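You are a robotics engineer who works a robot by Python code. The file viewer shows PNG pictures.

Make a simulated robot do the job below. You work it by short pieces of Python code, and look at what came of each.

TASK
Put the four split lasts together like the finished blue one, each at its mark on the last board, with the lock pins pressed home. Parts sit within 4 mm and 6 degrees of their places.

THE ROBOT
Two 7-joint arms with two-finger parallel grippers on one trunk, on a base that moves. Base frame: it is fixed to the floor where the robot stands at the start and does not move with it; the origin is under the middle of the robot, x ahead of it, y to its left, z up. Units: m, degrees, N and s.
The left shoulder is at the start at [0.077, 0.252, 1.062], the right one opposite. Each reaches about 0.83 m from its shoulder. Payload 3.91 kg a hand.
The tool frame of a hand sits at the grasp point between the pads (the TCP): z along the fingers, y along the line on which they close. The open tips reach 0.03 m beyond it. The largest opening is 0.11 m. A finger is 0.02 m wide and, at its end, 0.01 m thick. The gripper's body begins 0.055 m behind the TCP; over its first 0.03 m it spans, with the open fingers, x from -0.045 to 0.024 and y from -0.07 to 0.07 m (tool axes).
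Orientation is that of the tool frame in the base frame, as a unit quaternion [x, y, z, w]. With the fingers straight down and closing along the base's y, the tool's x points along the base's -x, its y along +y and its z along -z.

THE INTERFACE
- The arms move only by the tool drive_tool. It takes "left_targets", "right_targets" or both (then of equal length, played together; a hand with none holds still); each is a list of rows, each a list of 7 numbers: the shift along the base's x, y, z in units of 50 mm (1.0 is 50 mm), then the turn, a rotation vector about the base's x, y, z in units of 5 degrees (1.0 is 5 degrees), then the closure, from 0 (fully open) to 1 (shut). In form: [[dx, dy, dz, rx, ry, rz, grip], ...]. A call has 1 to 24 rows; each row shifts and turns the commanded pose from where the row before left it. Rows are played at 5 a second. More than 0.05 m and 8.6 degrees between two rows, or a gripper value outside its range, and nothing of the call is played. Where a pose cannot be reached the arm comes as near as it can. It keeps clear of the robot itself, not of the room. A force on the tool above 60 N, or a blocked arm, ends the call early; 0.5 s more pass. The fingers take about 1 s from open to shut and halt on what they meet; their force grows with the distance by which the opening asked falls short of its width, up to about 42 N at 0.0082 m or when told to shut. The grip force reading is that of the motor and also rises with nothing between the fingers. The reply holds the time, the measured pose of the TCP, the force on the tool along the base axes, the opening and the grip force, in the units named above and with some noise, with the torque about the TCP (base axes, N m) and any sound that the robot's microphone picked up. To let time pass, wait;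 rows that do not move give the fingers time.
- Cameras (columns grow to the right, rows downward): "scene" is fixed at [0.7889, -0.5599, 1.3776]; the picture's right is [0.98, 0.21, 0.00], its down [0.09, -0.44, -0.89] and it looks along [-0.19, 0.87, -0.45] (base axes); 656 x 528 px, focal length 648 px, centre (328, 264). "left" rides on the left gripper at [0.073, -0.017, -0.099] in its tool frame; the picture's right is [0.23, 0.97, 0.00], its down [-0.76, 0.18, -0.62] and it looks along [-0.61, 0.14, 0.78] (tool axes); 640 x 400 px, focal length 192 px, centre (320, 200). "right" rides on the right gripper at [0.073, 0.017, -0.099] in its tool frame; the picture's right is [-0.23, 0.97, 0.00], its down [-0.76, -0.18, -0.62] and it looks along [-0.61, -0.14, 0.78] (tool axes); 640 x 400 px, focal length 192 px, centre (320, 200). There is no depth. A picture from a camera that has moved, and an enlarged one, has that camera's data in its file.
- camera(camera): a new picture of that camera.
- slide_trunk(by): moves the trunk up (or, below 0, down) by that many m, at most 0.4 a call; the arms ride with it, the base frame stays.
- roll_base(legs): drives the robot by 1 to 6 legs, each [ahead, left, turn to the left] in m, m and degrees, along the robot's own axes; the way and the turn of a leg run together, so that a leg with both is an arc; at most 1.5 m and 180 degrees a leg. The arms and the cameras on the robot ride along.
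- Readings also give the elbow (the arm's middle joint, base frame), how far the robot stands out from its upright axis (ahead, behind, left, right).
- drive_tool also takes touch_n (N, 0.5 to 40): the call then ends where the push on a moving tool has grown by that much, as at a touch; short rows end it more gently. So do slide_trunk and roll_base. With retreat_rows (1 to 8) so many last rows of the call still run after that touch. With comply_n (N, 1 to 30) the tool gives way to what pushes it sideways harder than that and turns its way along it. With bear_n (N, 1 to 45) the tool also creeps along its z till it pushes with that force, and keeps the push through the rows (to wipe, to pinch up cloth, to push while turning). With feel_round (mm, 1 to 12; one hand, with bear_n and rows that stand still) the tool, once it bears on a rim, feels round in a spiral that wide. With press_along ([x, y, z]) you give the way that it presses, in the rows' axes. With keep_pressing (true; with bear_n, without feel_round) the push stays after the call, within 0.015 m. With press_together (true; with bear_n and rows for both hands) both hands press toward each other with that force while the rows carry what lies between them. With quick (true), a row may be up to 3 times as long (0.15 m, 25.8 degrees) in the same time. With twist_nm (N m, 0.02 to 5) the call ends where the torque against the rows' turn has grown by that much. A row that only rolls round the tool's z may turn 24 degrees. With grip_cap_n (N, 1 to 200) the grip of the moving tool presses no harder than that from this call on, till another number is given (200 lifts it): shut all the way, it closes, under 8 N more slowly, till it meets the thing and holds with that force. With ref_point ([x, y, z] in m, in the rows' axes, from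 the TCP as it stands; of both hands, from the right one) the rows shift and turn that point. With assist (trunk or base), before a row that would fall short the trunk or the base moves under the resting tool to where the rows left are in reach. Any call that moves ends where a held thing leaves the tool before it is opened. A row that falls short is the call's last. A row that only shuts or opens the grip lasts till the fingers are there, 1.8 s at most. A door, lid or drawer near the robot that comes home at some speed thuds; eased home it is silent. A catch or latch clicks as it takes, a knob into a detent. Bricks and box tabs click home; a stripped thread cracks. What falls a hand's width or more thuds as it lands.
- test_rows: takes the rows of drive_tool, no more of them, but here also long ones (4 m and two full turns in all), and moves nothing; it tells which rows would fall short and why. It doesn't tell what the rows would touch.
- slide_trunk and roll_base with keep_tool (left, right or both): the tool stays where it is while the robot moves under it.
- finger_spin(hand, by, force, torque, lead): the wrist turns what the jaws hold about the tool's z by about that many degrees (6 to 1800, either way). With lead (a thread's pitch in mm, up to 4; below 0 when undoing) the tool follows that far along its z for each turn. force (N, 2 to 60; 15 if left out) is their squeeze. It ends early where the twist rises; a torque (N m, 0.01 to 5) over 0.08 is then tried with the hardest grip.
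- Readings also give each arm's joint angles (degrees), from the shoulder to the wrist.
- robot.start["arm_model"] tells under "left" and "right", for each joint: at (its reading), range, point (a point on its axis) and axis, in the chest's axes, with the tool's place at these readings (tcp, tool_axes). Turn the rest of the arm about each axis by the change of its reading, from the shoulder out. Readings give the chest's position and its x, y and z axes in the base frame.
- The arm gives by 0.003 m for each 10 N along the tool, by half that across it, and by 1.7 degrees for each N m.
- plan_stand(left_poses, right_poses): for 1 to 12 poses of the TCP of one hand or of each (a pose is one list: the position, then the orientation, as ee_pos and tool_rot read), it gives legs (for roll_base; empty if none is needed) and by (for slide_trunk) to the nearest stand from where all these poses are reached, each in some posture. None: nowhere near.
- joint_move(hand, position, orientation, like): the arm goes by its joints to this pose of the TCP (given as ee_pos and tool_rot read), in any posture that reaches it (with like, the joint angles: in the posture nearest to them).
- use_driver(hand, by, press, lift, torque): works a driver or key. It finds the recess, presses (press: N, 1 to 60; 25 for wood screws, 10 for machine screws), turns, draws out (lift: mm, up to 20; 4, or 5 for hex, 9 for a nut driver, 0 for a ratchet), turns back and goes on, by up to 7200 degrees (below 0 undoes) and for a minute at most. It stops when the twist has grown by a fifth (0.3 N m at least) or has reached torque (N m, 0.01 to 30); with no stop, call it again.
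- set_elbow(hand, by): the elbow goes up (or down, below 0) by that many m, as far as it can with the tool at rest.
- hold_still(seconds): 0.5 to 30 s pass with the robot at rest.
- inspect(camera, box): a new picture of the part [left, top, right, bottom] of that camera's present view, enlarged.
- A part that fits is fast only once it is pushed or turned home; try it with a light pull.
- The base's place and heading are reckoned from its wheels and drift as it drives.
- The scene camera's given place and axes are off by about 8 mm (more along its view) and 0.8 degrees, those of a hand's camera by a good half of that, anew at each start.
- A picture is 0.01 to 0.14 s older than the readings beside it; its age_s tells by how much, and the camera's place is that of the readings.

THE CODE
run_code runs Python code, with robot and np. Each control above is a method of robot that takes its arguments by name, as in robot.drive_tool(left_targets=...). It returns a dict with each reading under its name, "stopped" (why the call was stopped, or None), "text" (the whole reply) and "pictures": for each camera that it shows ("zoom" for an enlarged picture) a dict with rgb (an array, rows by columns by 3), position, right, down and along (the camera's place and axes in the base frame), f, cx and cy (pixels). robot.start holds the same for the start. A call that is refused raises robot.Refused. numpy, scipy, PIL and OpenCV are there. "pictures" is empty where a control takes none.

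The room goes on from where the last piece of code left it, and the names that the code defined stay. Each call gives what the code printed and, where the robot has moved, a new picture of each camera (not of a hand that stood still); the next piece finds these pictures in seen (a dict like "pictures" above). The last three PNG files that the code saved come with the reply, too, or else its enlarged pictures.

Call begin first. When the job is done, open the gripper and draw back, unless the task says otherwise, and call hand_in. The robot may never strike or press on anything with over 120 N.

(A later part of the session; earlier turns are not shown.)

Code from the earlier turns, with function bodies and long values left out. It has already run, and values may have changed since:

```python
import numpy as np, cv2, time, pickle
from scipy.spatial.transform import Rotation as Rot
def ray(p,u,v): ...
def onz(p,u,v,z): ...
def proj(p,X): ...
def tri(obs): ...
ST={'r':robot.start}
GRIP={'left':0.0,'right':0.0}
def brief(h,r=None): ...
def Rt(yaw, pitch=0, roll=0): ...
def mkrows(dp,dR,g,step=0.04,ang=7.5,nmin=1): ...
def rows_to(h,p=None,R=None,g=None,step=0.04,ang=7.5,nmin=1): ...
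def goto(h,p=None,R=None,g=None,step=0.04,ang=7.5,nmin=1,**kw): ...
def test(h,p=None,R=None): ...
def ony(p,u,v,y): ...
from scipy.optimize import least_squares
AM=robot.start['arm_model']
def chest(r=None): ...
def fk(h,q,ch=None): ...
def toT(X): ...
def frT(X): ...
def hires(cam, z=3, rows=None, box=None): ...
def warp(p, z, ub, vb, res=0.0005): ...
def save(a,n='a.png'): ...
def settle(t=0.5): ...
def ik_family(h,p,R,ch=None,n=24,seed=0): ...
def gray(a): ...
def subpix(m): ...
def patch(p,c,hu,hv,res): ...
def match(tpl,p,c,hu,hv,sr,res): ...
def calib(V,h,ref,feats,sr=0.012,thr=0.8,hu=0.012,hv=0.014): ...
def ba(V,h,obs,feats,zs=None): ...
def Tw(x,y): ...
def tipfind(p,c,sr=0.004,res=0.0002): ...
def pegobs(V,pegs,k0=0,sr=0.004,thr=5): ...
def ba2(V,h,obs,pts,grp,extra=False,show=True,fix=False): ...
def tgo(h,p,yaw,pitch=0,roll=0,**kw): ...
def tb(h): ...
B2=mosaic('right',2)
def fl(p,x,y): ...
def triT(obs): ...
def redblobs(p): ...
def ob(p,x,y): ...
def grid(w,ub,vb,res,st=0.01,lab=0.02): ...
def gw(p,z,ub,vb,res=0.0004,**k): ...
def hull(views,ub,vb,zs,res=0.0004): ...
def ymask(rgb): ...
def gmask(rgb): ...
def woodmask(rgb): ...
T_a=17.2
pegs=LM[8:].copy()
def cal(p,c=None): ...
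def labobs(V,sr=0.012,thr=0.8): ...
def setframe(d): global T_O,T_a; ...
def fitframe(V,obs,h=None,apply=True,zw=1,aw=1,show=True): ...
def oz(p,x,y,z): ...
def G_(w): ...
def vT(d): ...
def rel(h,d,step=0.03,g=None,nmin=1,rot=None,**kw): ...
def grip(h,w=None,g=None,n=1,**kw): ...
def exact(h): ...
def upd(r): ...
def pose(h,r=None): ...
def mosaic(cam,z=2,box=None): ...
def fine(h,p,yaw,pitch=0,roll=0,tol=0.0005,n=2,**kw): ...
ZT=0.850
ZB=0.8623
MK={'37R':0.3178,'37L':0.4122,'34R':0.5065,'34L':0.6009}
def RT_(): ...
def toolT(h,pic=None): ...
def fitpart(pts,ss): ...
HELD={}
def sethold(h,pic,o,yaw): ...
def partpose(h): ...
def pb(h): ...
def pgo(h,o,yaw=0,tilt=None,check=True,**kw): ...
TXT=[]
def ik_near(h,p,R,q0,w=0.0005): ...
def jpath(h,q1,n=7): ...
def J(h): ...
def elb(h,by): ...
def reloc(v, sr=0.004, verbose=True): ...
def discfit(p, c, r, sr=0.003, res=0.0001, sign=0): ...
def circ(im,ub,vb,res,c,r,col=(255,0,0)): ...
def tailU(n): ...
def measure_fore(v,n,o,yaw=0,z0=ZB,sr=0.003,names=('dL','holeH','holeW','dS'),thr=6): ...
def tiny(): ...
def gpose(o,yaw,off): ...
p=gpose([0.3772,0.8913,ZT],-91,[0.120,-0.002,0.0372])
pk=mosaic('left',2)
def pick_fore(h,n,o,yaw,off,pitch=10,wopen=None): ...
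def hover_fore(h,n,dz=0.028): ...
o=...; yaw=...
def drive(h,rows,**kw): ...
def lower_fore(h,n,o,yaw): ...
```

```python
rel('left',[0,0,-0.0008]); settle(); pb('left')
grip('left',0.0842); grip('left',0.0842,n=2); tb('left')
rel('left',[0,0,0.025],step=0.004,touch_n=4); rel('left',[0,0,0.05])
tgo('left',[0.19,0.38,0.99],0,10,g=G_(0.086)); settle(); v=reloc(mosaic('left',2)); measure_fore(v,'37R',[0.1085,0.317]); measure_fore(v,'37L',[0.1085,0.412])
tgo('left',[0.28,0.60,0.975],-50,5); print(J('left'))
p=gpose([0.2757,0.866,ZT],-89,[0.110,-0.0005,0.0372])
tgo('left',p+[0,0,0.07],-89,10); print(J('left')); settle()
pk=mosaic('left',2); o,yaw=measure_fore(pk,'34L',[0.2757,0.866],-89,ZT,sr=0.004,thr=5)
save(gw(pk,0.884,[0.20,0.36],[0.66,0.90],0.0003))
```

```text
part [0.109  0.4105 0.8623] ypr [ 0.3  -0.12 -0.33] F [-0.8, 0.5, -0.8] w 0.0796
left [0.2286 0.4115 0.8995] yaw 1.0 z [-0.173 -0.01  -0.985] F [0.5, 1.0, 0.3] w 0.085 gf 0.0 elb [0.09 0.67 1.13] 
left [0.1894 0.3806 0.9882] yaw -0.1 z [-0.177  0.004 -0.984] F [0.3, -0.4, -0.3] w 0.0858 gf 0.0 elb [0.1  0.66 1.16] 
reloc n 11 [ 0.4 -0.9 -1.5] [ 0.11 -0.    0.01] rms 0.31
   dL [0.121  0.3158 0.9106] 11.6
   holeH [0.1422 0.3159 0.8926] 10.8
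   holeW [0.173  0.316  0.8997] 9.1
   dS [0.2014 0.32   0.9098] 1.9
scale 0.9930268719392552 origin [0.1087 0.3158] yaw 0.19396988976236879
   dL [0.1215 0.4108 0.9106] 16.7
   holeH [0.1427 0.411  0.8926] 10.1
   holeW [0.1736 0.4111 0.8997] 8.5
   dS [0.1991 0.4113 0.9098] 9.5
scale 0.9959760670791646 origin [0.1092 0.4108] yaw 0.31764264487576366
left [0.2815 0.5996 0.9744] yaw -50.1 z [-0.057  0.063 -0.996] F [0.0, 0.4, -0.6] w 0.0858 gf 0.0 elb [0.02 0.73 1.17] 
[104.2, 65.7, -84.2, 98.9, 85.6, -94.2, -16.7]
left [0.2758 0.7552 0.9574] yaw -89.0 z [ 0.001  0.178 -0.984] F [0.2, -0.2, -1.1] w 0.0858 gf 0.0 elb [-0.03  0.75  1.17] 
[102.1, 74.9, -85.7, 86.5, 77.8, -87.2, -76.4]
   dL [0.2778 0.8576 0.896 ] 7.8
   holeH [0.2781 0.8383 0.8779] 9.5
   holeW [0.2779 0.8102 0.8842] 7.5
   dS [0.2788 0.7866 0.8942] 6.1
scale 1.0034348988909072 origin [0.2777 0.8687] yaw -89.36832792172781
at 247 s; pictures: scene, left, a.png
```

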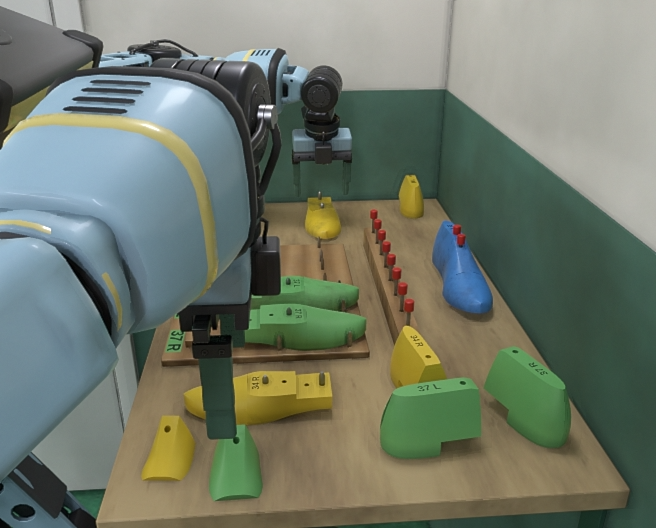

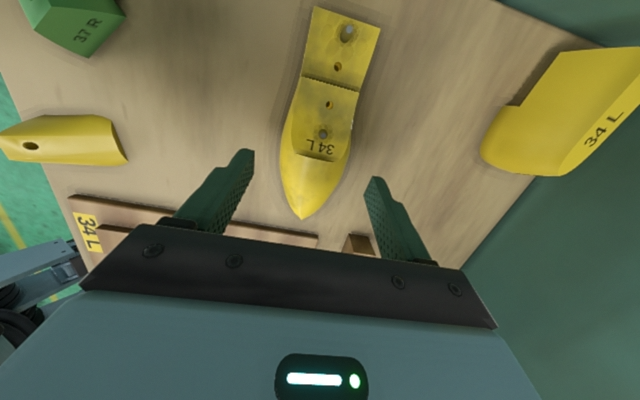

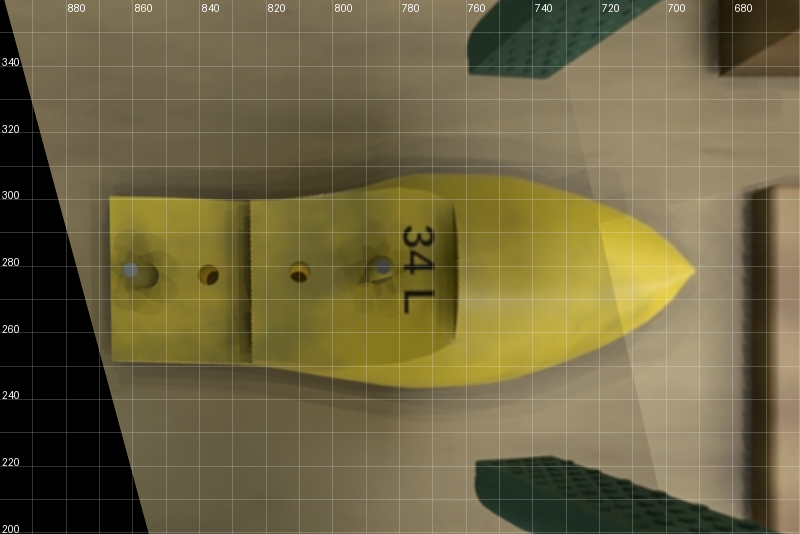

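```python
if pick_fore('left','34L',o,yaw,[0.110,-0.0008,0.0372]):
    rel('left',[0,0,0.065]); tgo('left',[0.24,0.64,0.97],-60,10); print(J('left'))
    pgo('left',[tailU('34L'),MK['34L'],ZB+0.06]); tb('left'); print(J('left'))
    v,o,yaw=hover_fore('left','34L',0.035)
    if np.linalg.norm(o-[tailU('34L'),MK['34L']])<0.004: res_=lower_fore('left','34L',o,yaw)
tiny()
```

```text
left [0.2782 0.7578 0.9218] yaw -89.4 z [ 0.001  0.171 -0.985] F [0.8, -0.1, 0.4] w 0.0858 gf 0.1 elb [-0.02  0.75  1.16] 
left [0.2789 0.7596 0.8869] yaw -89.3 z [ 0.001  0.171 -0.985] F [0.4, 0.2, 0.4] w 0.0858 gf 0.1 elb [-0.02  0.75  1.16] 
left [0.2788 0.7599 0.8869] yaw -89.3 z [ 0.001  0.171 -0.985] F [0.1, -0.7, -0.7] w 0.0723 gf 28.3 elb [-0.02  0.75  1.16] 
   holeH [0.2781 0.8372 0.8779] 10.1
   holeW [0.2785 0.8089 0.8842] 8.0
   dS [0.2788 0.7854 0.8942] 8.6
scale 1.0075479440925086 origin [0.2777 0.8674] yaw -89.28229587829622
tcp in part [ 0.1078 -0.0007  0.0373]
left [0.2796 0.7593 0.9021] yaw -89.4 z [ 0.001  0.17  -0.985] F [-1.1, -0.7, -2.1] w 0.0723 gf 28.0 elb [-0.02  0.75  1.16] 
left [0.2399 0.6414 0.9685] yaw -60.0 z [-0.091  0.158 -0.983] F [-0.8, 0.3, -2.9] w 0.0723 gf 27.8 elb [-0.02  0.75  1.18] 
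[105.7, 72.9, -87.6, 105.1, 82.4, -96.4, -27.7]
part [0.1028 0.6006 0.9224] ypr [ 0.06 -0.19  0.07] F [-0.2, -0.6, -2.2] w 0.0723
left [0.2105 0.6    0.96  ] yaw -0.0 z [-0.168  0.005 -0.986] F [-0.2, -0.6, -2.2] w 0.0723 gf 28.0 elb [-0.03  0.75  1.17] 
[103.6, 74.2, -86.5, 109.5, 91.6, -94.4, 35.7]
part [0.1028 0.6013 0.8968] ypr [-0.05 -0.23  0.04] F [-0.2, 0.6, -2.5] w 0.0723
reloc n 5 [1.6 0.3 1.2] [ 0.13  0.28 -0.13] rms 0.17
   holeH [0.1336 0.6027 0.9256] 11.8
   holeW [0.1619 0.6026 0.9319] 11.6
   dS [0.1855 0.6025 0.9419] 9.5
scale 1.0085815707193764 origin [0.1034 0.6029] yaw -0.24944394768232286
part [0.1016 0.5997 0.867 ] ypr [-0.01 -0.24  0.12] F [0.8, 0.2, -2.5] w 0.0723
reloc n 5 [1.3 1.4 1.1] [ 0.03  0.16 -0.15] rms 0.15
   holeH [0.1325 0.6012 0.8958] 11.2
   holeW [0.1608 0.6011 0.9021] 10.9
   dS [0.1843 0.601  0.9121] 9.0
scale 1.0078991717961199 origin [0.1023 0.6013] yaw -0.22478125718699504
STOPPED stopped in row 9 (left hand): the force on the tool changed by as much as w
part [0.1023 0.5992 0.8608] ypr [-0.04 -0.2  -0.  ] F [0.2, 0.1, 0.6] w 0.0723
reloc n 4 [0.  1.7 1.4] [ 0.01 -0.   -0.09] rms 0.15
   holeH [0.1326 0.6011 0.8902] 11.3
   holeW [0.161  0.601  0.8965] 10.8
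   dS [0.1845 0.6009 0.9065] 8.9
scale 1.0107303041425857 origin [0.1024 0.6012] yaw -0.16569860487041232
at 265 s; pictures: scene, left, z.png
```

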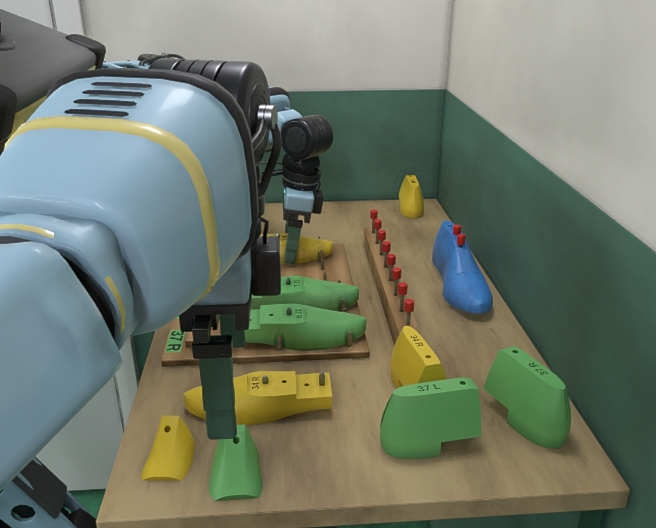

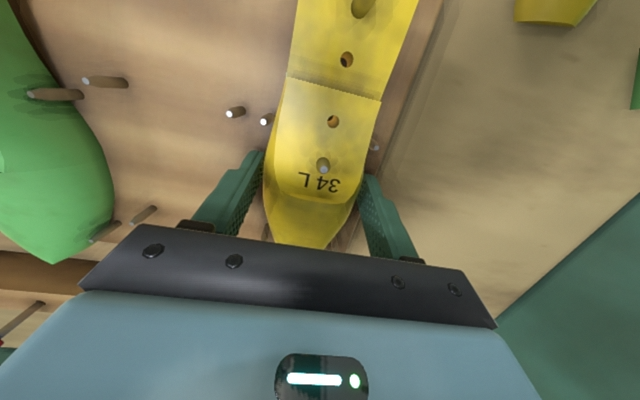

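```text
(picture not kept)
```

```python
grip('left',0.080); grip('left',0.080,n=2); tb('left')
rel('left',[0,0,0.025],step=0.004,touch_n=4); rel('left',[0,0,0.06],g=G_(0.10))
tgo('left',[0.227,0.614,1.04],0,12); settle(); W1=reloc(mosaic('left',4,box=[160,0,480,200])); measure_fore(W1,'34L',[0.1027,0.601])
tgo('left',[0.318,0.614,1.04],0,12); settle(); W2=reloc(mosaic('left',4,box=[160,0,480,200])); print(toT(W1['position']),toT(W2['position']))
ims=[]
for W,u,z in ((W1,0.171,0.880),(W2,0.262,0.873)):
    ub,vb=[u-0.015,u+0.015],[0.55,0.65]; im=gw(W,z,ub,vb,0.0001,st=0.005,lab=0.01)
    for c in pegs[8:]: circ(im,ub,vb,0.0001,c,0.003)
    ims.append(im)
save(np.vstack(ims))
```

```text
left [0.2094 0.5978 0.8985] yaw -0.1 z [-0.167  0.004 -0.986] F [-0.4, 0.6, -0.3] w 0.0802 gf 0.1 elb [-0.02  0.75  1.15] 
left [0.2271 0.6144 1.0407] yaw -0.1 z [-0.207  0.006 -0.978] F [0.6, 0.0, 0.1] w 0.1003 gf 0.1 elb [-0.01  0.75  1.18] 
reloc n 8 [1.  0.6 1.3] [ 0.07  0.16 -0.18] rms 0.18
   dL [0.1133 0.601  0.9083] 14.3
   holeH [0.1326 0.6011 0.8902] 14.6
   holeW [0.1608 0.6009 0.8965] 14.2
   dS [0.1843 0.6008 0.9065] 19.1
scale 1.0045094441625955 origin [0.1023 0.6011] yaw -0.21360214030956617
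left [0.3177 0.613  1.04  ] yaw -0.1 z [-0.21  -0.005 -0.978] F [0.0, 0.0, 0.7] w 0.1003 gf 0.1 elb [0.07 0.7  1.19] 
reloc n 5 [1.5 1.1 1.3] [ 0.11 -0.   -0.26] rms 0.16
[0.1724 0.6008 1.1495] [0.2636 0.601  1.1492]
at 272 s; pictures: scene, left, a.png
```

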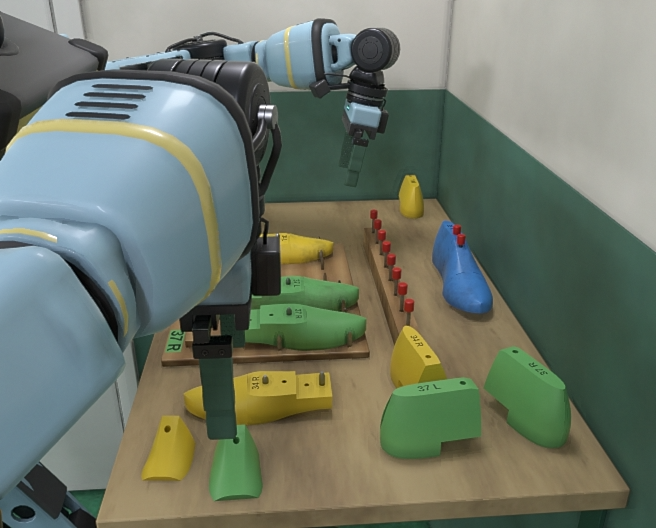

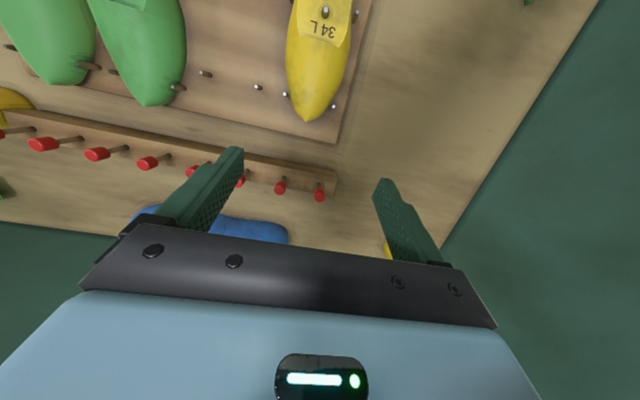

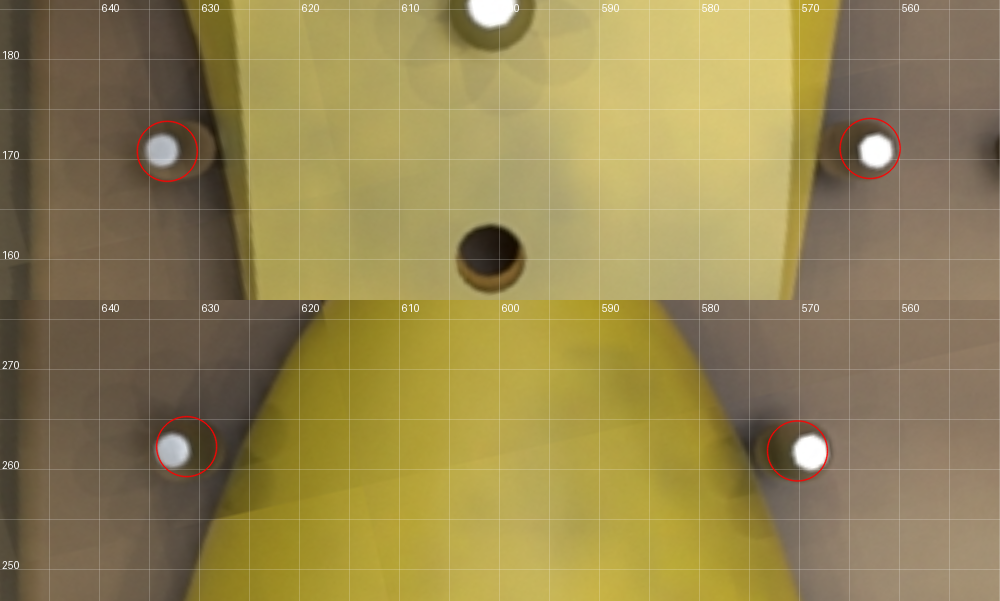

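```python
tgo('left',[0.37,0.74,1.03],35,-18,g=G_(0.11)); settle(); H1=mosaic('left',4,box=[240,100,560,300]); print(J('left'))
save(H1['rgb'],'a.png')
print(robot.plan_stand(left_poses=[list(frT([0.475,0.845,0.90]))+list(Rt(T_a+90,-12).as_quat()),list(frT([0.475,0.84,1.0]))+list(Rt(T_a+90,-12).as_quat())])['text'])
```

```text
left [0.3724 0.741  1.0314] yaw 35.4 z [ 0.251  0.172 -0.953] F [-0.6, -0.7, -0.7] w 0.1102 gf 0.1 elb [0.02 0.73 1.18] 
[106.3, 65.8, -78.9, 76.1, 74.0, -83.3, 45.7]
legs: [[0.15, 0.225, 0.0]]
by: 0.0
at 275 s; pictures: scene, left, a.png
```

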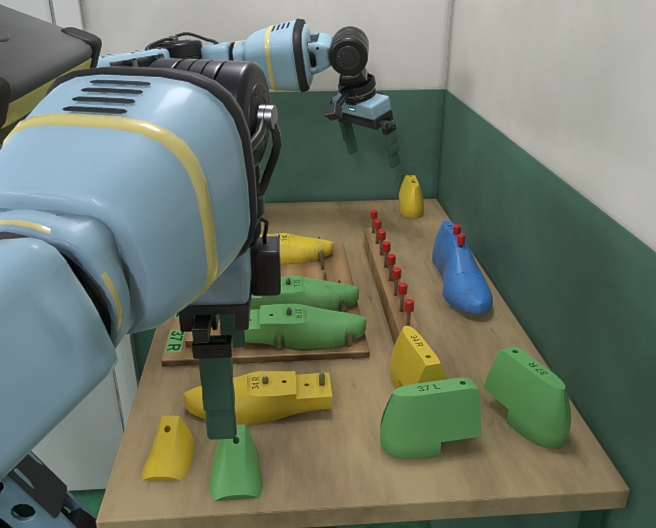

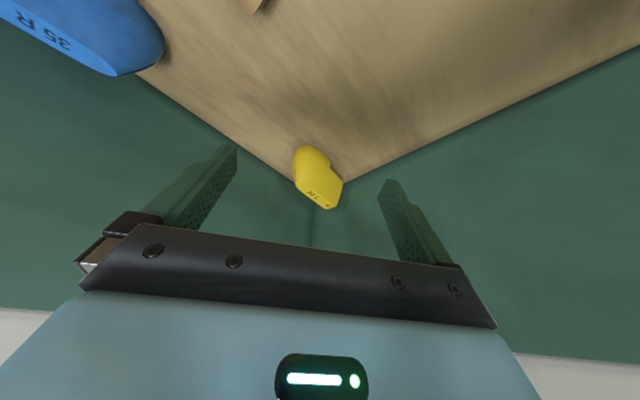

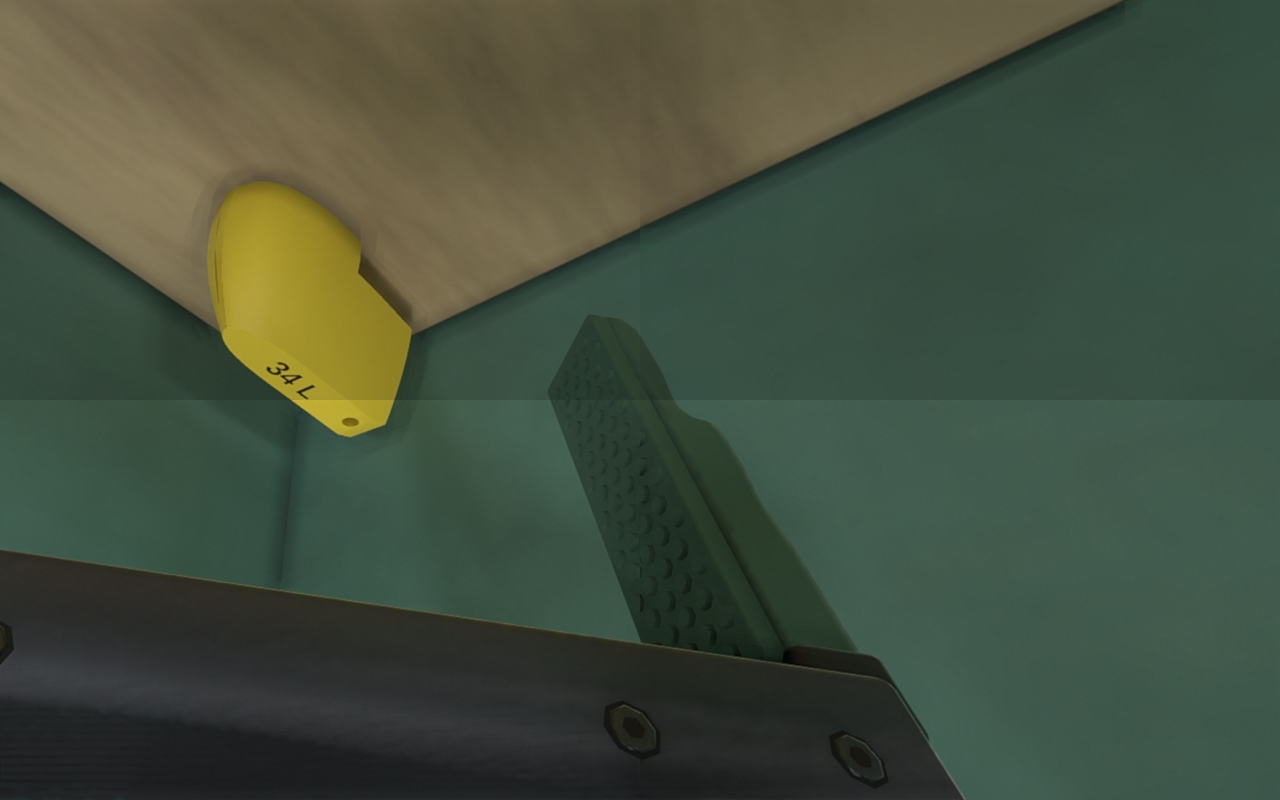

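```python
print(oz(H1,350,422,0.914),oz(H1,224,330,0.914),oz(H1,0,183,0.85),oz(H1,222,335,0.85),oz(H1,413,333,0.85))
c0,C0=chest(); print(toT(c0), toT(list(ST['r']['robot x, y, heading'][:2])+[0]))
def ik_ch(h,p,R,q0,ch):
    rg=np.array(AM[h]['range']);Rm=R.as_matrix()
    def res(q):
        a,B,_=fk(h,q,ch); return np.r_[(a-p)*10,Rot.from_matrix(B@Rm.T).as_rotvec(),(q-q0)*5e-5]
    s=least_squares(res,np.array(q0,float),bounds=(rg[:,0]+1,rg[:,1]-1),x_scale=30); return s.x.round(0),round(np.linalg.norm(s.fun[:6]),4),toT(fk(h,s.x,ch)[2][3]).round(2)
for dU,dV,dyaw in [(0.05,0.09,0),(0.06,0.11,0),(0.03,0.11,-15),(0.04,0.12,-15)]:
    o_=np.array(list(ST['r']['robot x, y, heading'][:2])+[0]); Rz=Rot.from_euler('z',dyaw,degrees=True)
    ch=(Rz.apply(c0-o_)+o_+vT([dU,dV,0]),Rz.as_matrix()@C0)
    for z in (0.90,1.0): print(dU,dV,dyaw,z,ik_ch('left',frT([0.47,0.845,z]),Rt(T_a+90,-12),[106,50,-80,40,74,-83,90],ch))
```

```text
[0.4885 0.8859 0.914 ] [0.4859 0.8079 0.914 ] [0.5559 0.731  0.85  ] [0.5559 0.8577 0.85  ] [0.476  0.9154 0.85  ]
[-0.1668  0.1894  1.1981] [-0.1973  0.1916  0.0028]
0.05 0.09 0 0.9 (array([ 99.,  37., -82.,  24.,  74., -79.,  79.]), np.float64(0.0), array([0.18, 0.71, 1.13]))
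0.05 0.09 0 1.0 (array([108.,  42., -83.,  34.,  73., -90.,  82.]), np.float64(0.0), array([0.17, 0.73, 1.18]))
0.06 0.11 0 0.9 (array([ 98.,  44., -83.,  41.,  73., -81.,  89.]), np.float64(0.0), array([0.17, 0.76, 1.13]))
0.06 0.11 0 1.0 (array([108.,  47., -83.,  46.,  73., -92.,  89.]), np.float64(0.0), array([0.16, 0.77, 1.18]))
0.03 0.11 -15 0.9 (array([ 94.,  67., -83.,  52.,  78., -79.,  92.]), np.float64(0.0), array([0.17, 0.77, 1.15]))
0.03 0.11 -15 1.0 (array([105.,  70., -81.,  57.,  75., -92.,  91.]), np.float64(0.0), array([0.16, 0.78, 1.18]))
0.04 0.12 -15 0.9 (array([ 94.,  70., -84.,  58.,  78., -79.,  96.]), np.float64(0.0), array([0.17, 0.79, 1.15]))
0.04 0.12 -15 1.0 (array([105.,  72., -81.,  62.,  75., -92.,  95.]), np.float64(0.0), array([0.16, 0.8 , 1.18]))
at 275 s; pictures: none, as the robot has not moved
```

```python
def bearing(p,x,y):
    o,d=ray(cal(p),x,y); return toT(o)[:2],RT_().inv().apply(d)[:2]
ls=[bearing(H1,295,420),bearing(H1,282,580),bearing(B2,2*615,2*283),bearing(B2,2*560,2*232)]
for o_,d in ls: print(o_,np.degrees(np.arctan2(d[1],d[0])))
def isect(ls):
    A_=np.zeros((2,2));b_=np.zeros(2)
    for o_,d in ls:
        d=d/np.linalg.norm(d);M=np.eye(2)-np.outer(d,d);A_+=M;b_+=M@o_
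    return np.linalg.solve(A_,b_)
print(isect(ls))
tgo('left',[0.37,0.80,1.03],0,-25); settle(); H2=mosaic('left',2); save(H2['rgb'][:560],'a.png')
```

```text
[0.2965 0.6714] 43.31127721055214
[0.2965 0.6714] 43.63031985342197
[0.2733 0.3615] 66.90677906595374
[0.2733 0.3615] 65.173191350127
[0.4935 0.8577]
left [0.3689 0.8011 1.0286] yaw -0.3 z [ 0.432  0.001 -0.902] F [0.5, 0.2, -0.6] w 0.1102 gf 0.0 elb [-0.02  0.75  1.18]
at 276 s; pictures: scene, left, a.png
```

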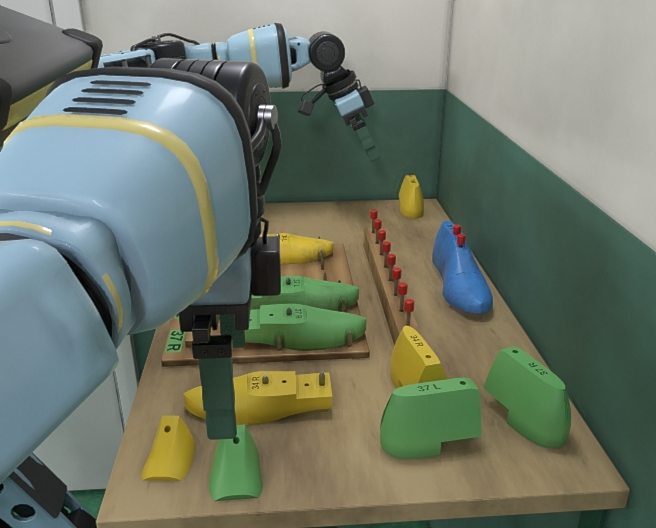

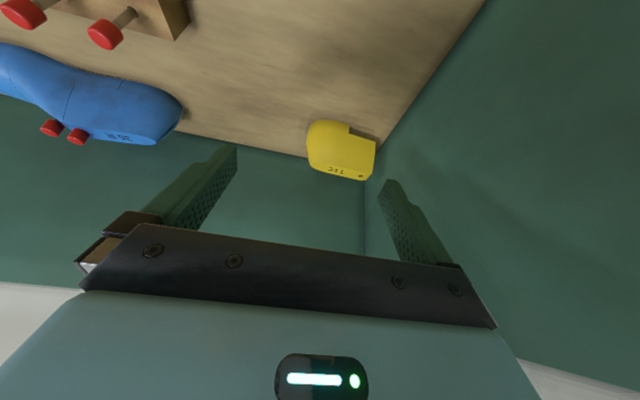

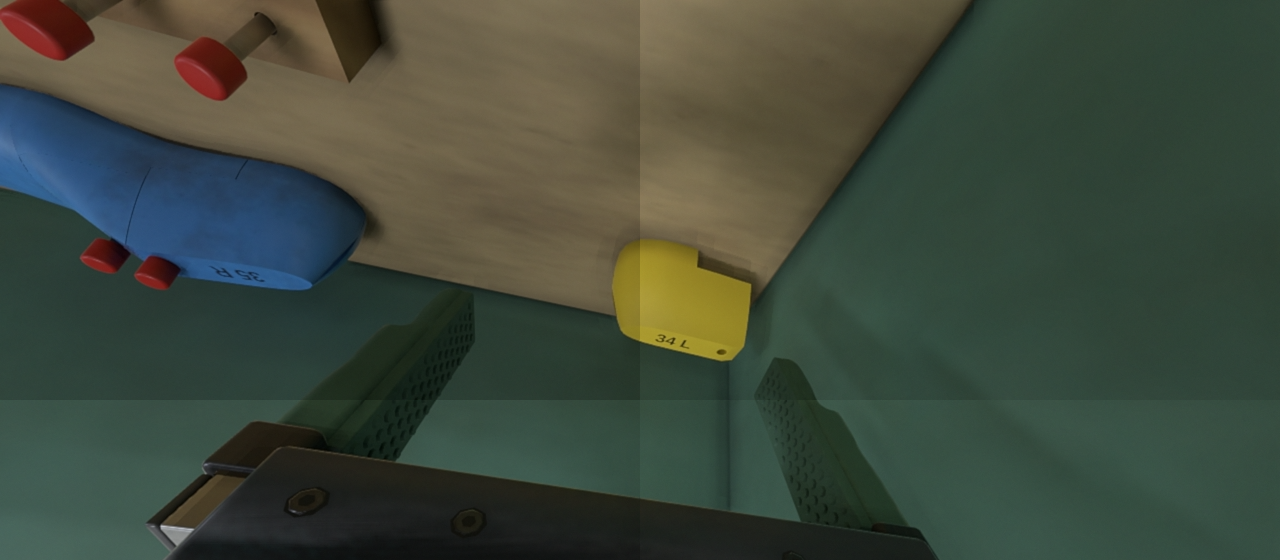

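```python
ls=[bearing(H1,295,420),bearing(H1,282,580),bearing(H2,729,400),bearing(H2,729,500)]
print([np.degrees(np.arctan2(d[1],d[0])) for _,d in ls],isect(ls))
print(triT([ob(H1,350,422),ob(H2,721,351.5)]),triT([ob(H1,412,329),ob(H2,751,284)]),triT([ob(H1,359,273),ob(H2,698,266)]),triT([ob(H1,224,330),ob(H2,622,332)]))
print(oz(H2,350,262,0.85),oz(H2,615,316,0.85),oz(H2,970,0,0.85),oz(H2,755,299,0.85))
```

```text
[np.float64(43.31127721055214), np.float64(43.63031985342197), np.float64(23.96421330500026), np.float64(23.8161904138906)] [0.5577 0.919 ]
(array([0.4839, 0.8808, 0.9182]), array([0.1, 0.1])) (array([0.4621, 0.8957, 0.8674]), array([0.1, 0.1])) (array([0.4582, 0.8523, 0.8665]), array([0.2, 0.2])) (array([0.483 , 0.8058, 0.9181]), array([1., 1.]))
[0.5577 0.5693 0.85  ] [0.5558 0.8035 0.85  ] [0.3031 0.9148 0.85  ] [0.494  0.9159 0.85  ]
at 276 s; pictures: none, as the robot has not moved
```

```python
HP=np.array([[x,y,z] for x in (-0.045,0.024) for y in (-0.072,0.072) for z in (-0.055,-0.10)]+[[x,y,-0.19] for x in (-0.07,0.07) for y in (-0.07,0.07)]+[[0.105,y,z] for y in (-0.04,0.04) for z in (-0.09,-0.13)])
def clear(p,yaw,pitch,roll,w=0.075):
    R=Rt(yaw,pitch,roll); P=np.r_[HP,[[x,y*(w/2+0.012),0.03] for x in (-0.01,0.01) for y in (-1,1)]]
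    X=np.array(p)+R.apply(P); return 'front %.3f left %.3f lowbody %.3f'%(0.558-X[:,0].max(),0.918-X[:,1].max(),X[:8,2].min()), R.apply([0,0,1]).round(2)
def tcp_for(tip,yaw,pitch,roll,d=0.024): return np.array(tip)-Rt(yaw,pitch,roll).apply([0,0,d])
tip=[0.4855,0.847,0.872]
for y,pt,ro in [(88,-12,0),(82,-25,8),(82,-25,-8),(80,-30,8),(85,-20,10)]:
    p=tcp_for(tip,y,pt,ro); print(y,pt,ro,p,clear(p,y,pt,ro))
for dU,dV in [(0.03,0.03),(0.04,0.04),(0.05,0.05)]:
    ch=(c0+vT([dU,dV,0]),C0)
    for dz in (0,0.08): print(dU,dV,dz,ik_ch('left',frT(tcp_for(tip,82,-25,-8)+[0,0,dz]),Rt(T_a+82,-25,-8),[106,50,-80,40,74,-83,90],ch))
```

```text
88 -12 0 [0.4853 0.842  0.8955] ('front -0.000 left 0.041 lowbody 0.944', array([ 0.01,  0.21, -0.98]))
82 -25 8 [0.4874 0.8366 0.8935] ('front -0.023 left 0.055 lowbody 0.924', array([-0.08,  0.43, -0.9 ]))
82 -25 -8 [0.4808 0.8375 0.8935] ('front 0.012 left 0.048 lowbody 0.924', array([ 0.2,  0.4, -0.9]))
80 -30 8 [0.4867 0.8347 0.8926] ('front -0.018 left 0.054 lowbody 0.919', array([-0.05,  0.51, -0.86]))
85 -20 10 [0.4889 0.8386 0.8942] ('front -0.033 left 0.055 lowbody 0.925', array([-0.14,  0.35, -0.93]))
0.03 0.03 0 (array([ 98.,  32., -84.,  11.,  69., -60.,  66.]), np.float64(0.0066), array([0.17, 0.62, 1.12]))
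0.03 0.03 0.08 (array([105.,  42., -86.,  31.,  66., -71.,  73.]), np.float64(0.0), array([0.15, 0.67, 1.17]))
0.04 0.04 0 (array([ 97.,  43., -86.,  33.,  66., -64.,  78.]), np.float64(0.0), array([0.15, 0.68, 1.13]))
0.04 0.04 0.08 (array([105.,  47., -86.,  42.,  64., -73.,  79.]), np.float64(0.0), array([0.14, 0.7 , 1.17]))
0.05 0.05 0 (array([ 97.,  47., -87.,  43.,  64., -66.,  84.]), np.float64(0.0), array([0.15, 0.71, 1.13]))
0.05 0.05 0.08 (array([104.,  51., -86.,  50.,  63., -75.,  83.]), np.float64(0.0), array([0.14, 0.73, 1.17]))
at 276 s; pictures: none, as the robot has not moved
```

```python
tgo('left',[0.33,0.70,1.03],40,-10)
r=upd(robot.roll_base(legs=[[0.045,0.045,0]])); print(toT(list(r['robot x, y, heading'][:2])+[0]),r['robot x, y, heading'],r['stopped']); tb('left')
tgo('left',[0.455,0.79,0.975],82,-25,-10,g=G_(0.075)); print(J('left')); settle()
H3=mosaic('left',2); save(gw(H3,0.9158,[0.42,0.57],[0.76,0.93],0.0002))
```

```text
left [0.3311 0.699  1.0304] yaw 40.1 z [ 0.134  0.109 -0.985] F [0.0, -0.1, 0.6] w 0.1102 gf 0.1 elb [0.   0.74 1.19] 
[-0.1517  0.2322  0.0028] [0.2471, 0.0363, 15.9] None
left [0.3759 0.744  1.0303] yaw 40.1 z [ 0.128  0.109 -0.986] F [0.4, 0.4, -0.4] w 0.1102 gf 0.1 elb [0.05 0.78 1.19] 
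left [0.454  0.7877 0.9745] yaw 77.5 z [ 0.234  0.388 -0.892] F [0.0, 0.1, 1.4] w 0.0749 gf 0.1 elb [0.11 0.75 1.16] 
[103.7, 57.3, -85.0, 69.0, 60.8, -78.7, 94.8]
at 282 s; pictures: scene, right, left, a.png
```

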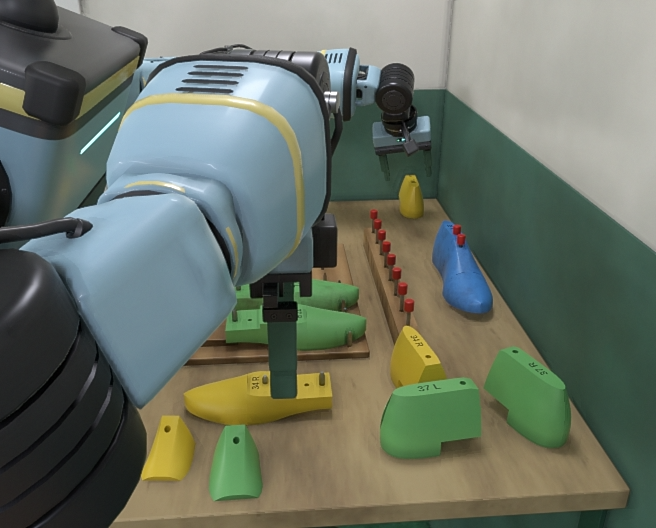

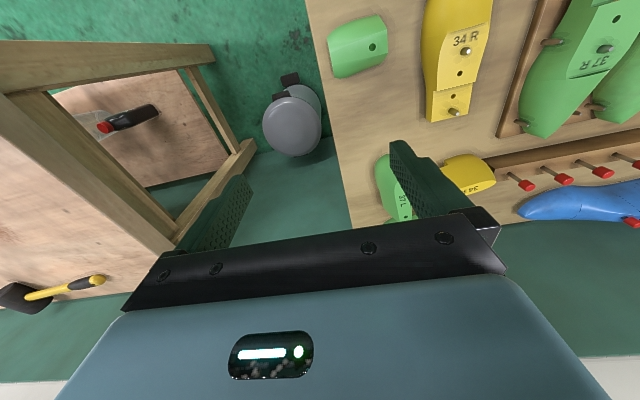

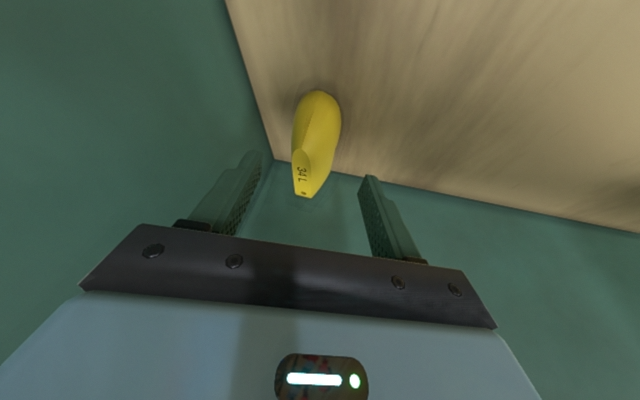

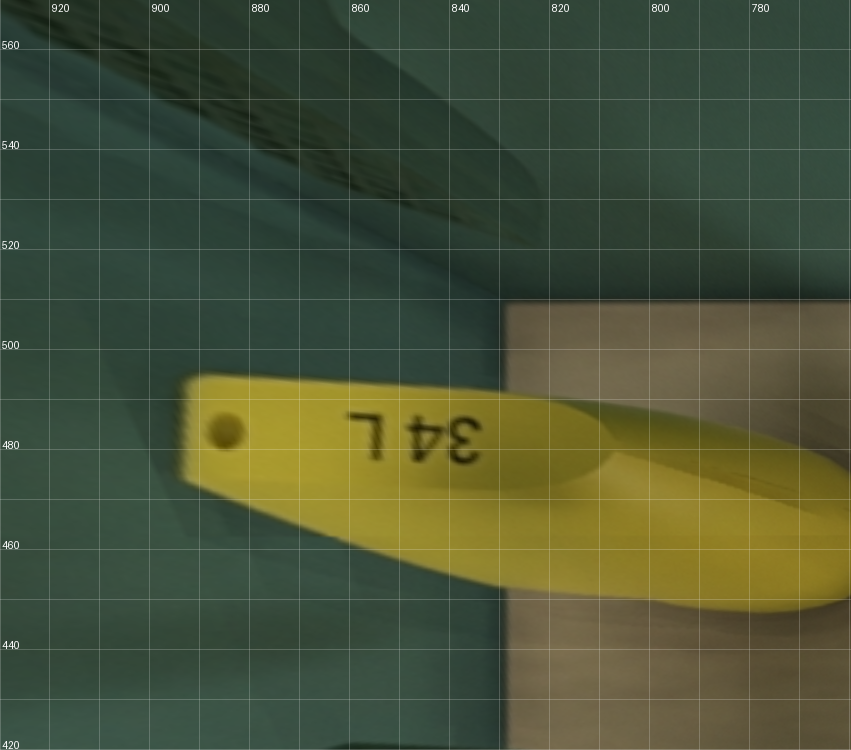

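```python
cp=toT(cal(H3)['position']); print(cp, cp+(np.array([0.5097,0.829,0.9158])-cp)*(0.85-cp[2])/(0.9158-cp[2]))
tip=np.array([0.4818,0.853,0.871])
for y,pt,ro in [(86,-25,-9),(85,-25,-10)]:
    p=tcp_for(tip,y,pt,ro); print(y,pt,ro,p,clear(p,y,pt,ro),test('left',frT(p),Rt(T_a+y,pt,ro)))
tiny()
```

```text
[0.4345 0.6806 1.0277] [0.5539 0.9162 0.85  ]
86 -25 -9 [0.4774 0.8433 0.8925] ('front 0.017 left 0.047 lowbody 0.921', array([ 0.19,  0.41, -0.9 ])) every row is in reach
85 -25 -10 [0.4768 0.8434 0.8924] ('front 0.019 left 0.044 lowbody 0.920', array([ 0.21,  0.4 , -0.89])) every row is in reach
at 282 s; pictures: scene, z.png
```

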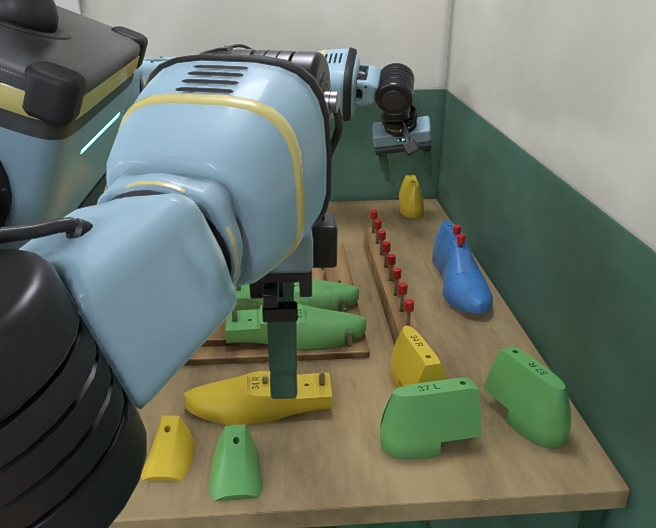

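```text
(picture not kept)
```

```python
y,pt,ro=85,-25,-10; p=tcp_for(tip,y,pt,ro); zt=Rt(y,pt,ro).apply([0,0,1])
tgo('left',p-zt*0.06,y,pt,ro)
r=goto('left',frT(p),step=0.004,touch_n=3); tb('left'); print(J('left'))
tiny()
```

```text
left [0.4661 0.8197 0.947 ] yaw 80.8 z [ 0.206  0.403 -0.892] F [0.0, -0.2, 0.3] w 0.0749 gf 0.2 elb [0.12 0.74 1.15] 
left [0.4765 0.8432 0.8929] yaw 80.9 z [ 0.206  0.405 -0.891] F [0.5, 0.7, 0.0] w 0.0749 gf 0.0 elb [0.14 0.71 1.13] 
[96.2, 46.7, -85.0, 40.8, 62.9, -64.9, 85.1]
at 286 s; pictures: scene, left, z.png
```

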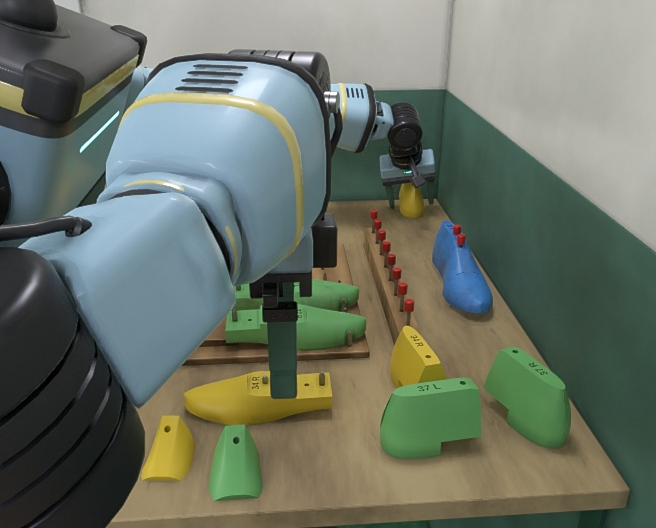

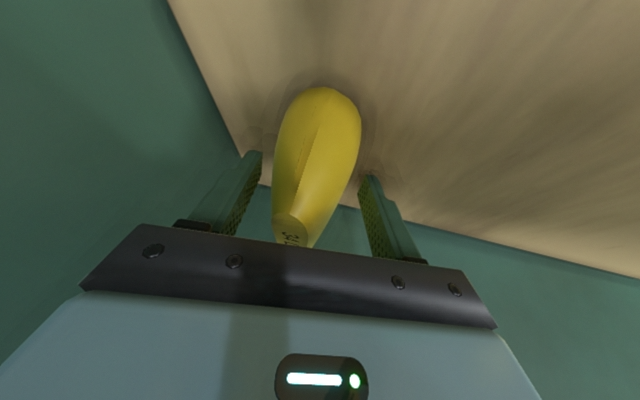

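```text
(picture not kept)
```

```python
a0=robot.camera(camera='left')['pictures']['left']['rgb']
grip('left',g=1.0,grip_cap_n=18); grip('left',g=1.0,n=3); tb('left')
a1=robot.camera(camera='left')['pictures']['left']['rgb']
rel('left',[-0.003,-0.003,0.012],step=0.003); settle(); tb('left')
a2=robot.camera(camera='left')['pictures']['left']['rgb']
save(np.hstack([a[50:270,200:440] for a in (a0,a1,a2)]))
```

```text
left [0.4767 0.8425 0.8929] yaw 80.8 z [ 0.203  0.405 -0.892] F [0.4, 0.2, -0.2] w 0.0519 gf 14.7 elb [0.14 0.71 1.13] 
left [0.4742 0.8404 0.9048] yaw 80.8 z [ 0.204  0.403 -0.892] F [0.3, 0.5, -2.4] w 0.0511 gf 16.3 elb [0.14 0.71 1.13]
at 290 s; pictures: scene, left, a.png
```

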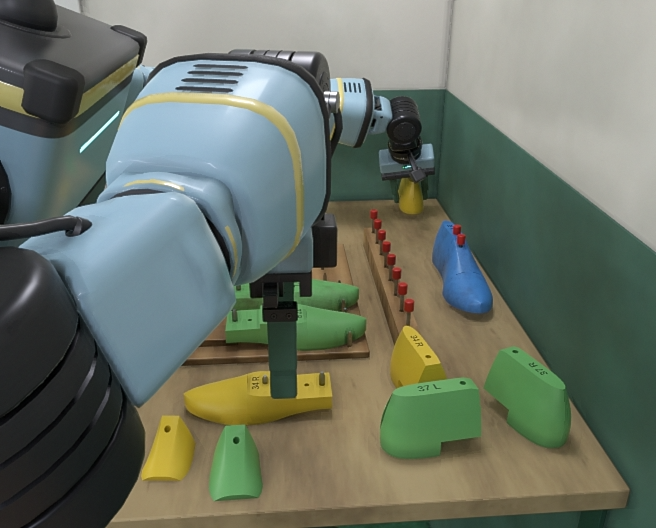

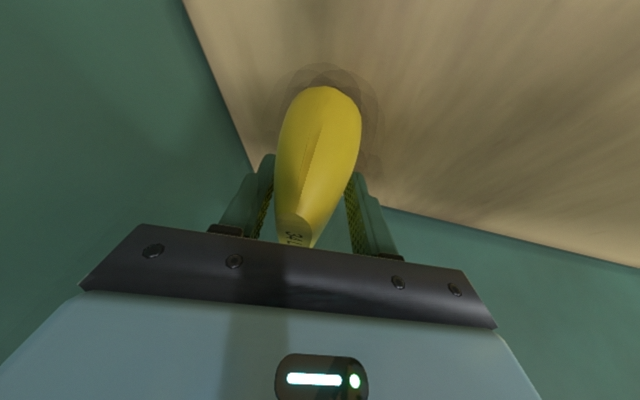

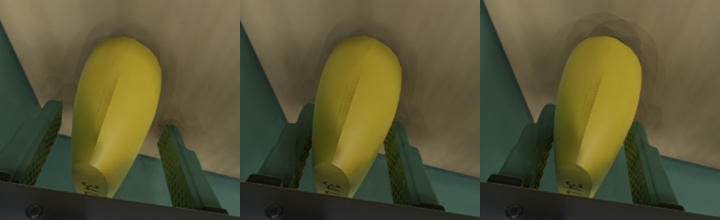

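```python
rel('left',[-0.04,-0.01,0.04],step=0.015); tb('left')
r=upd(robot.roll_base(legs=[[-0.045,-0.045,0]])); print(toT(list(r['robot x, y, heading'][:2])+[0]),r['robot x, y, heading'],r['stopped']); tb('left')
goto('left',frT([0.28,0.80,0.94]),step=0.02); tb('left')
goto('left',frT([0.28,0.80,0.901]),step=0.01)
r=rel('left',[0,0,-0.015],step=0.001,touch_n=2.5); rel('left',[0,0,-0.0007]); settle(); tb('left')
tiny()
```

```text
left [0.4338 0.8302 0.9427] yaw 80.8 z [ 0.204  0.405 -0.891] F [-0.2, -0.1, -2.4] w 0.0511 gf 16.3 elb [0.09 0.76 1.16] 
[-0.1967  0.1878  0.0028] [0.2164, -0.019, 16.3] None
left [0.3885 0.7861 0.9449] yaw 80.9 z [ 0.21   0.401 -0.892] F [0.1, -0.5, -2.0] w 0.0511 gf 16.6 elb [0.04 0.72 1.16] 
left [0.2804 0.7998 0.94  ] yaw 80.9 z [ 0.208  0.402 -0.892] F [-0.5, -0.2, -0.8] w 0.0511 gf 16.8 elb [-0.06  0.76  1.17] 
STOPPED stopped in row 8 (left hand): the force on the tool changed by as much as w
left [0.2808 0.8006 0.8941] yaw 80.9 z [ 0.208  0.402 -0.892] F [1.1, 0.9, -0.6] w 0.0511 gf 16.6 elb [-0.05  0.76  1.16]
at 299 s; pictures: scene, right, left, z.png
```

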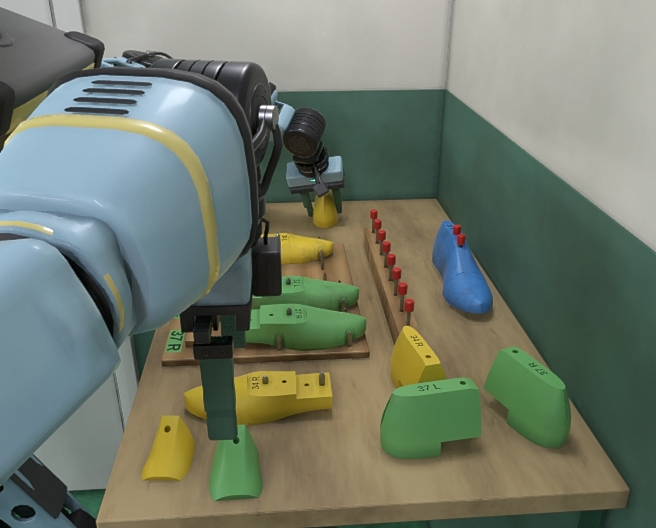

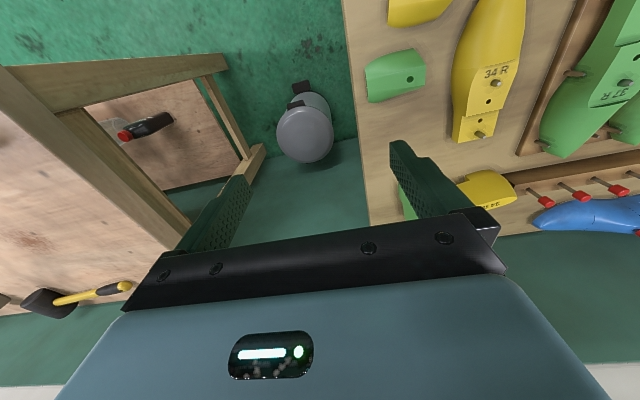

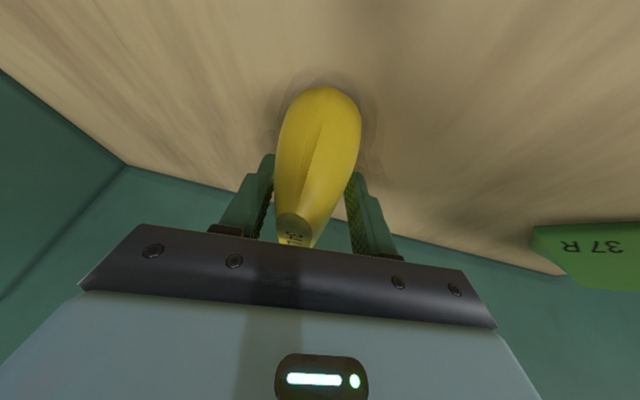

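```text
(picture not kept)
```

```python
rel('left',[0,0,0.008],step=0.004); rel('left',[0,-0.055,0],step=0.015,touch_n=4)
r=rel('left',[0,0,-0.015],step=0.001,touch_n=2.5); rel('left',[0,0,-0.0007]); settle(); tb('left')
grip('left',0.062); grip('left',0.075,n=2)
rel('left',-zt*0.09,step=0.015); tb('left')
tgo('left',[0.25,0.66,1.02],20,0); tgo('left',[0.16,0.55,1.0],-20,10); settle(); v1=mosaic('left',2)
tgo('left',[0.16,0.55,1.0],-90,0); settle(); v2=mosaic('left',2)
V_=[v1,v2]; x=fitframe(V_,labobs(V_)); x=fitframe(V_,labobs(V_,0.004)+pegobs(V_,pegs,8,0.003,8))
tgo('left',[0.285,0.745,0.985],-93,5); settle(); print(J('left'))
H4=mosaic('left',4,box=[160,0,480,200]); save(gw(H4,0.9158,[0.24,0.33],[0.68,0.83],0.00015))
```

```text
STOPPED stopped in row 10 (left hand): the force on the tool changed by as much as 
left [0.2802 0.7447 0.8946] yaw 80.9 z [ 0.207  0.401 -0.892] F [0.1, -0.4, 0.4] w 0.0511 gf 16.3 elb [-0.04  0.76  1.15] 
left [0.2614 0.7091 0.9748] yaw 81.0 z [ 0.208  0.402 -0.892] F [0.7, -1.3, -0.1] w 0.0749 gf 0.0 elb [-0.06  0.76  1.17] 
left [0.2516 0.6605 1.0182] yaw 19.8 z [ 0.003 -0.001 -1.   ] F [-0.2, -0.4, 0.4] w 0.0749 gf 0.1 elb [-0.04  0.76  1.18] 
left [0.1593 0.5497 0.9995] yaw -20.0 z [-0.162  0.059 -0.985] F [1.0, 0.7, 0.3] w 0.0749 gf 0.0 elb [-0.03  0.75  1.17] 
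left [0.1596 0.5495 0.9999] yaw -90.0 z [ 0.006  0.001 -1.   ] F [0.2, 0.1, 1.5] w 0.0749 gf 0.1 elb [-0.06  0.77  1.17] 
n 11 frame mm [ 0.2591  1.1304 -0.4424] deg 0.11 rms 0.14 med 0.08
0 7 [ 0.0685 -0.0908] [0.0768 0.1785]
1 4 [0.0867 0.1106] [0.0544 0.0273]
n 25 frame mm [-0.3226 -0.5154 -0.7041] deg -0.02 rms 0.42 med 0.20
0 13 [ 0.0566 -0.1886] [0.2567 0.2223]
1 12 [0.2528 0.0394] [0.4568 0.5477]
left [0.2854 0.744  0.9855] yaw -93.1 z [-0.003  0.086 -0.996] F [0.0, -0.6, -0.3] w 0.0749 gf 0.1 elb [-0.02  0.75  1.17] 
[99.0, 73.3, -76.0, 83.4, 81.2, -92.4, -83.3]
at 318 s; pictures: scene, left, a.png
```

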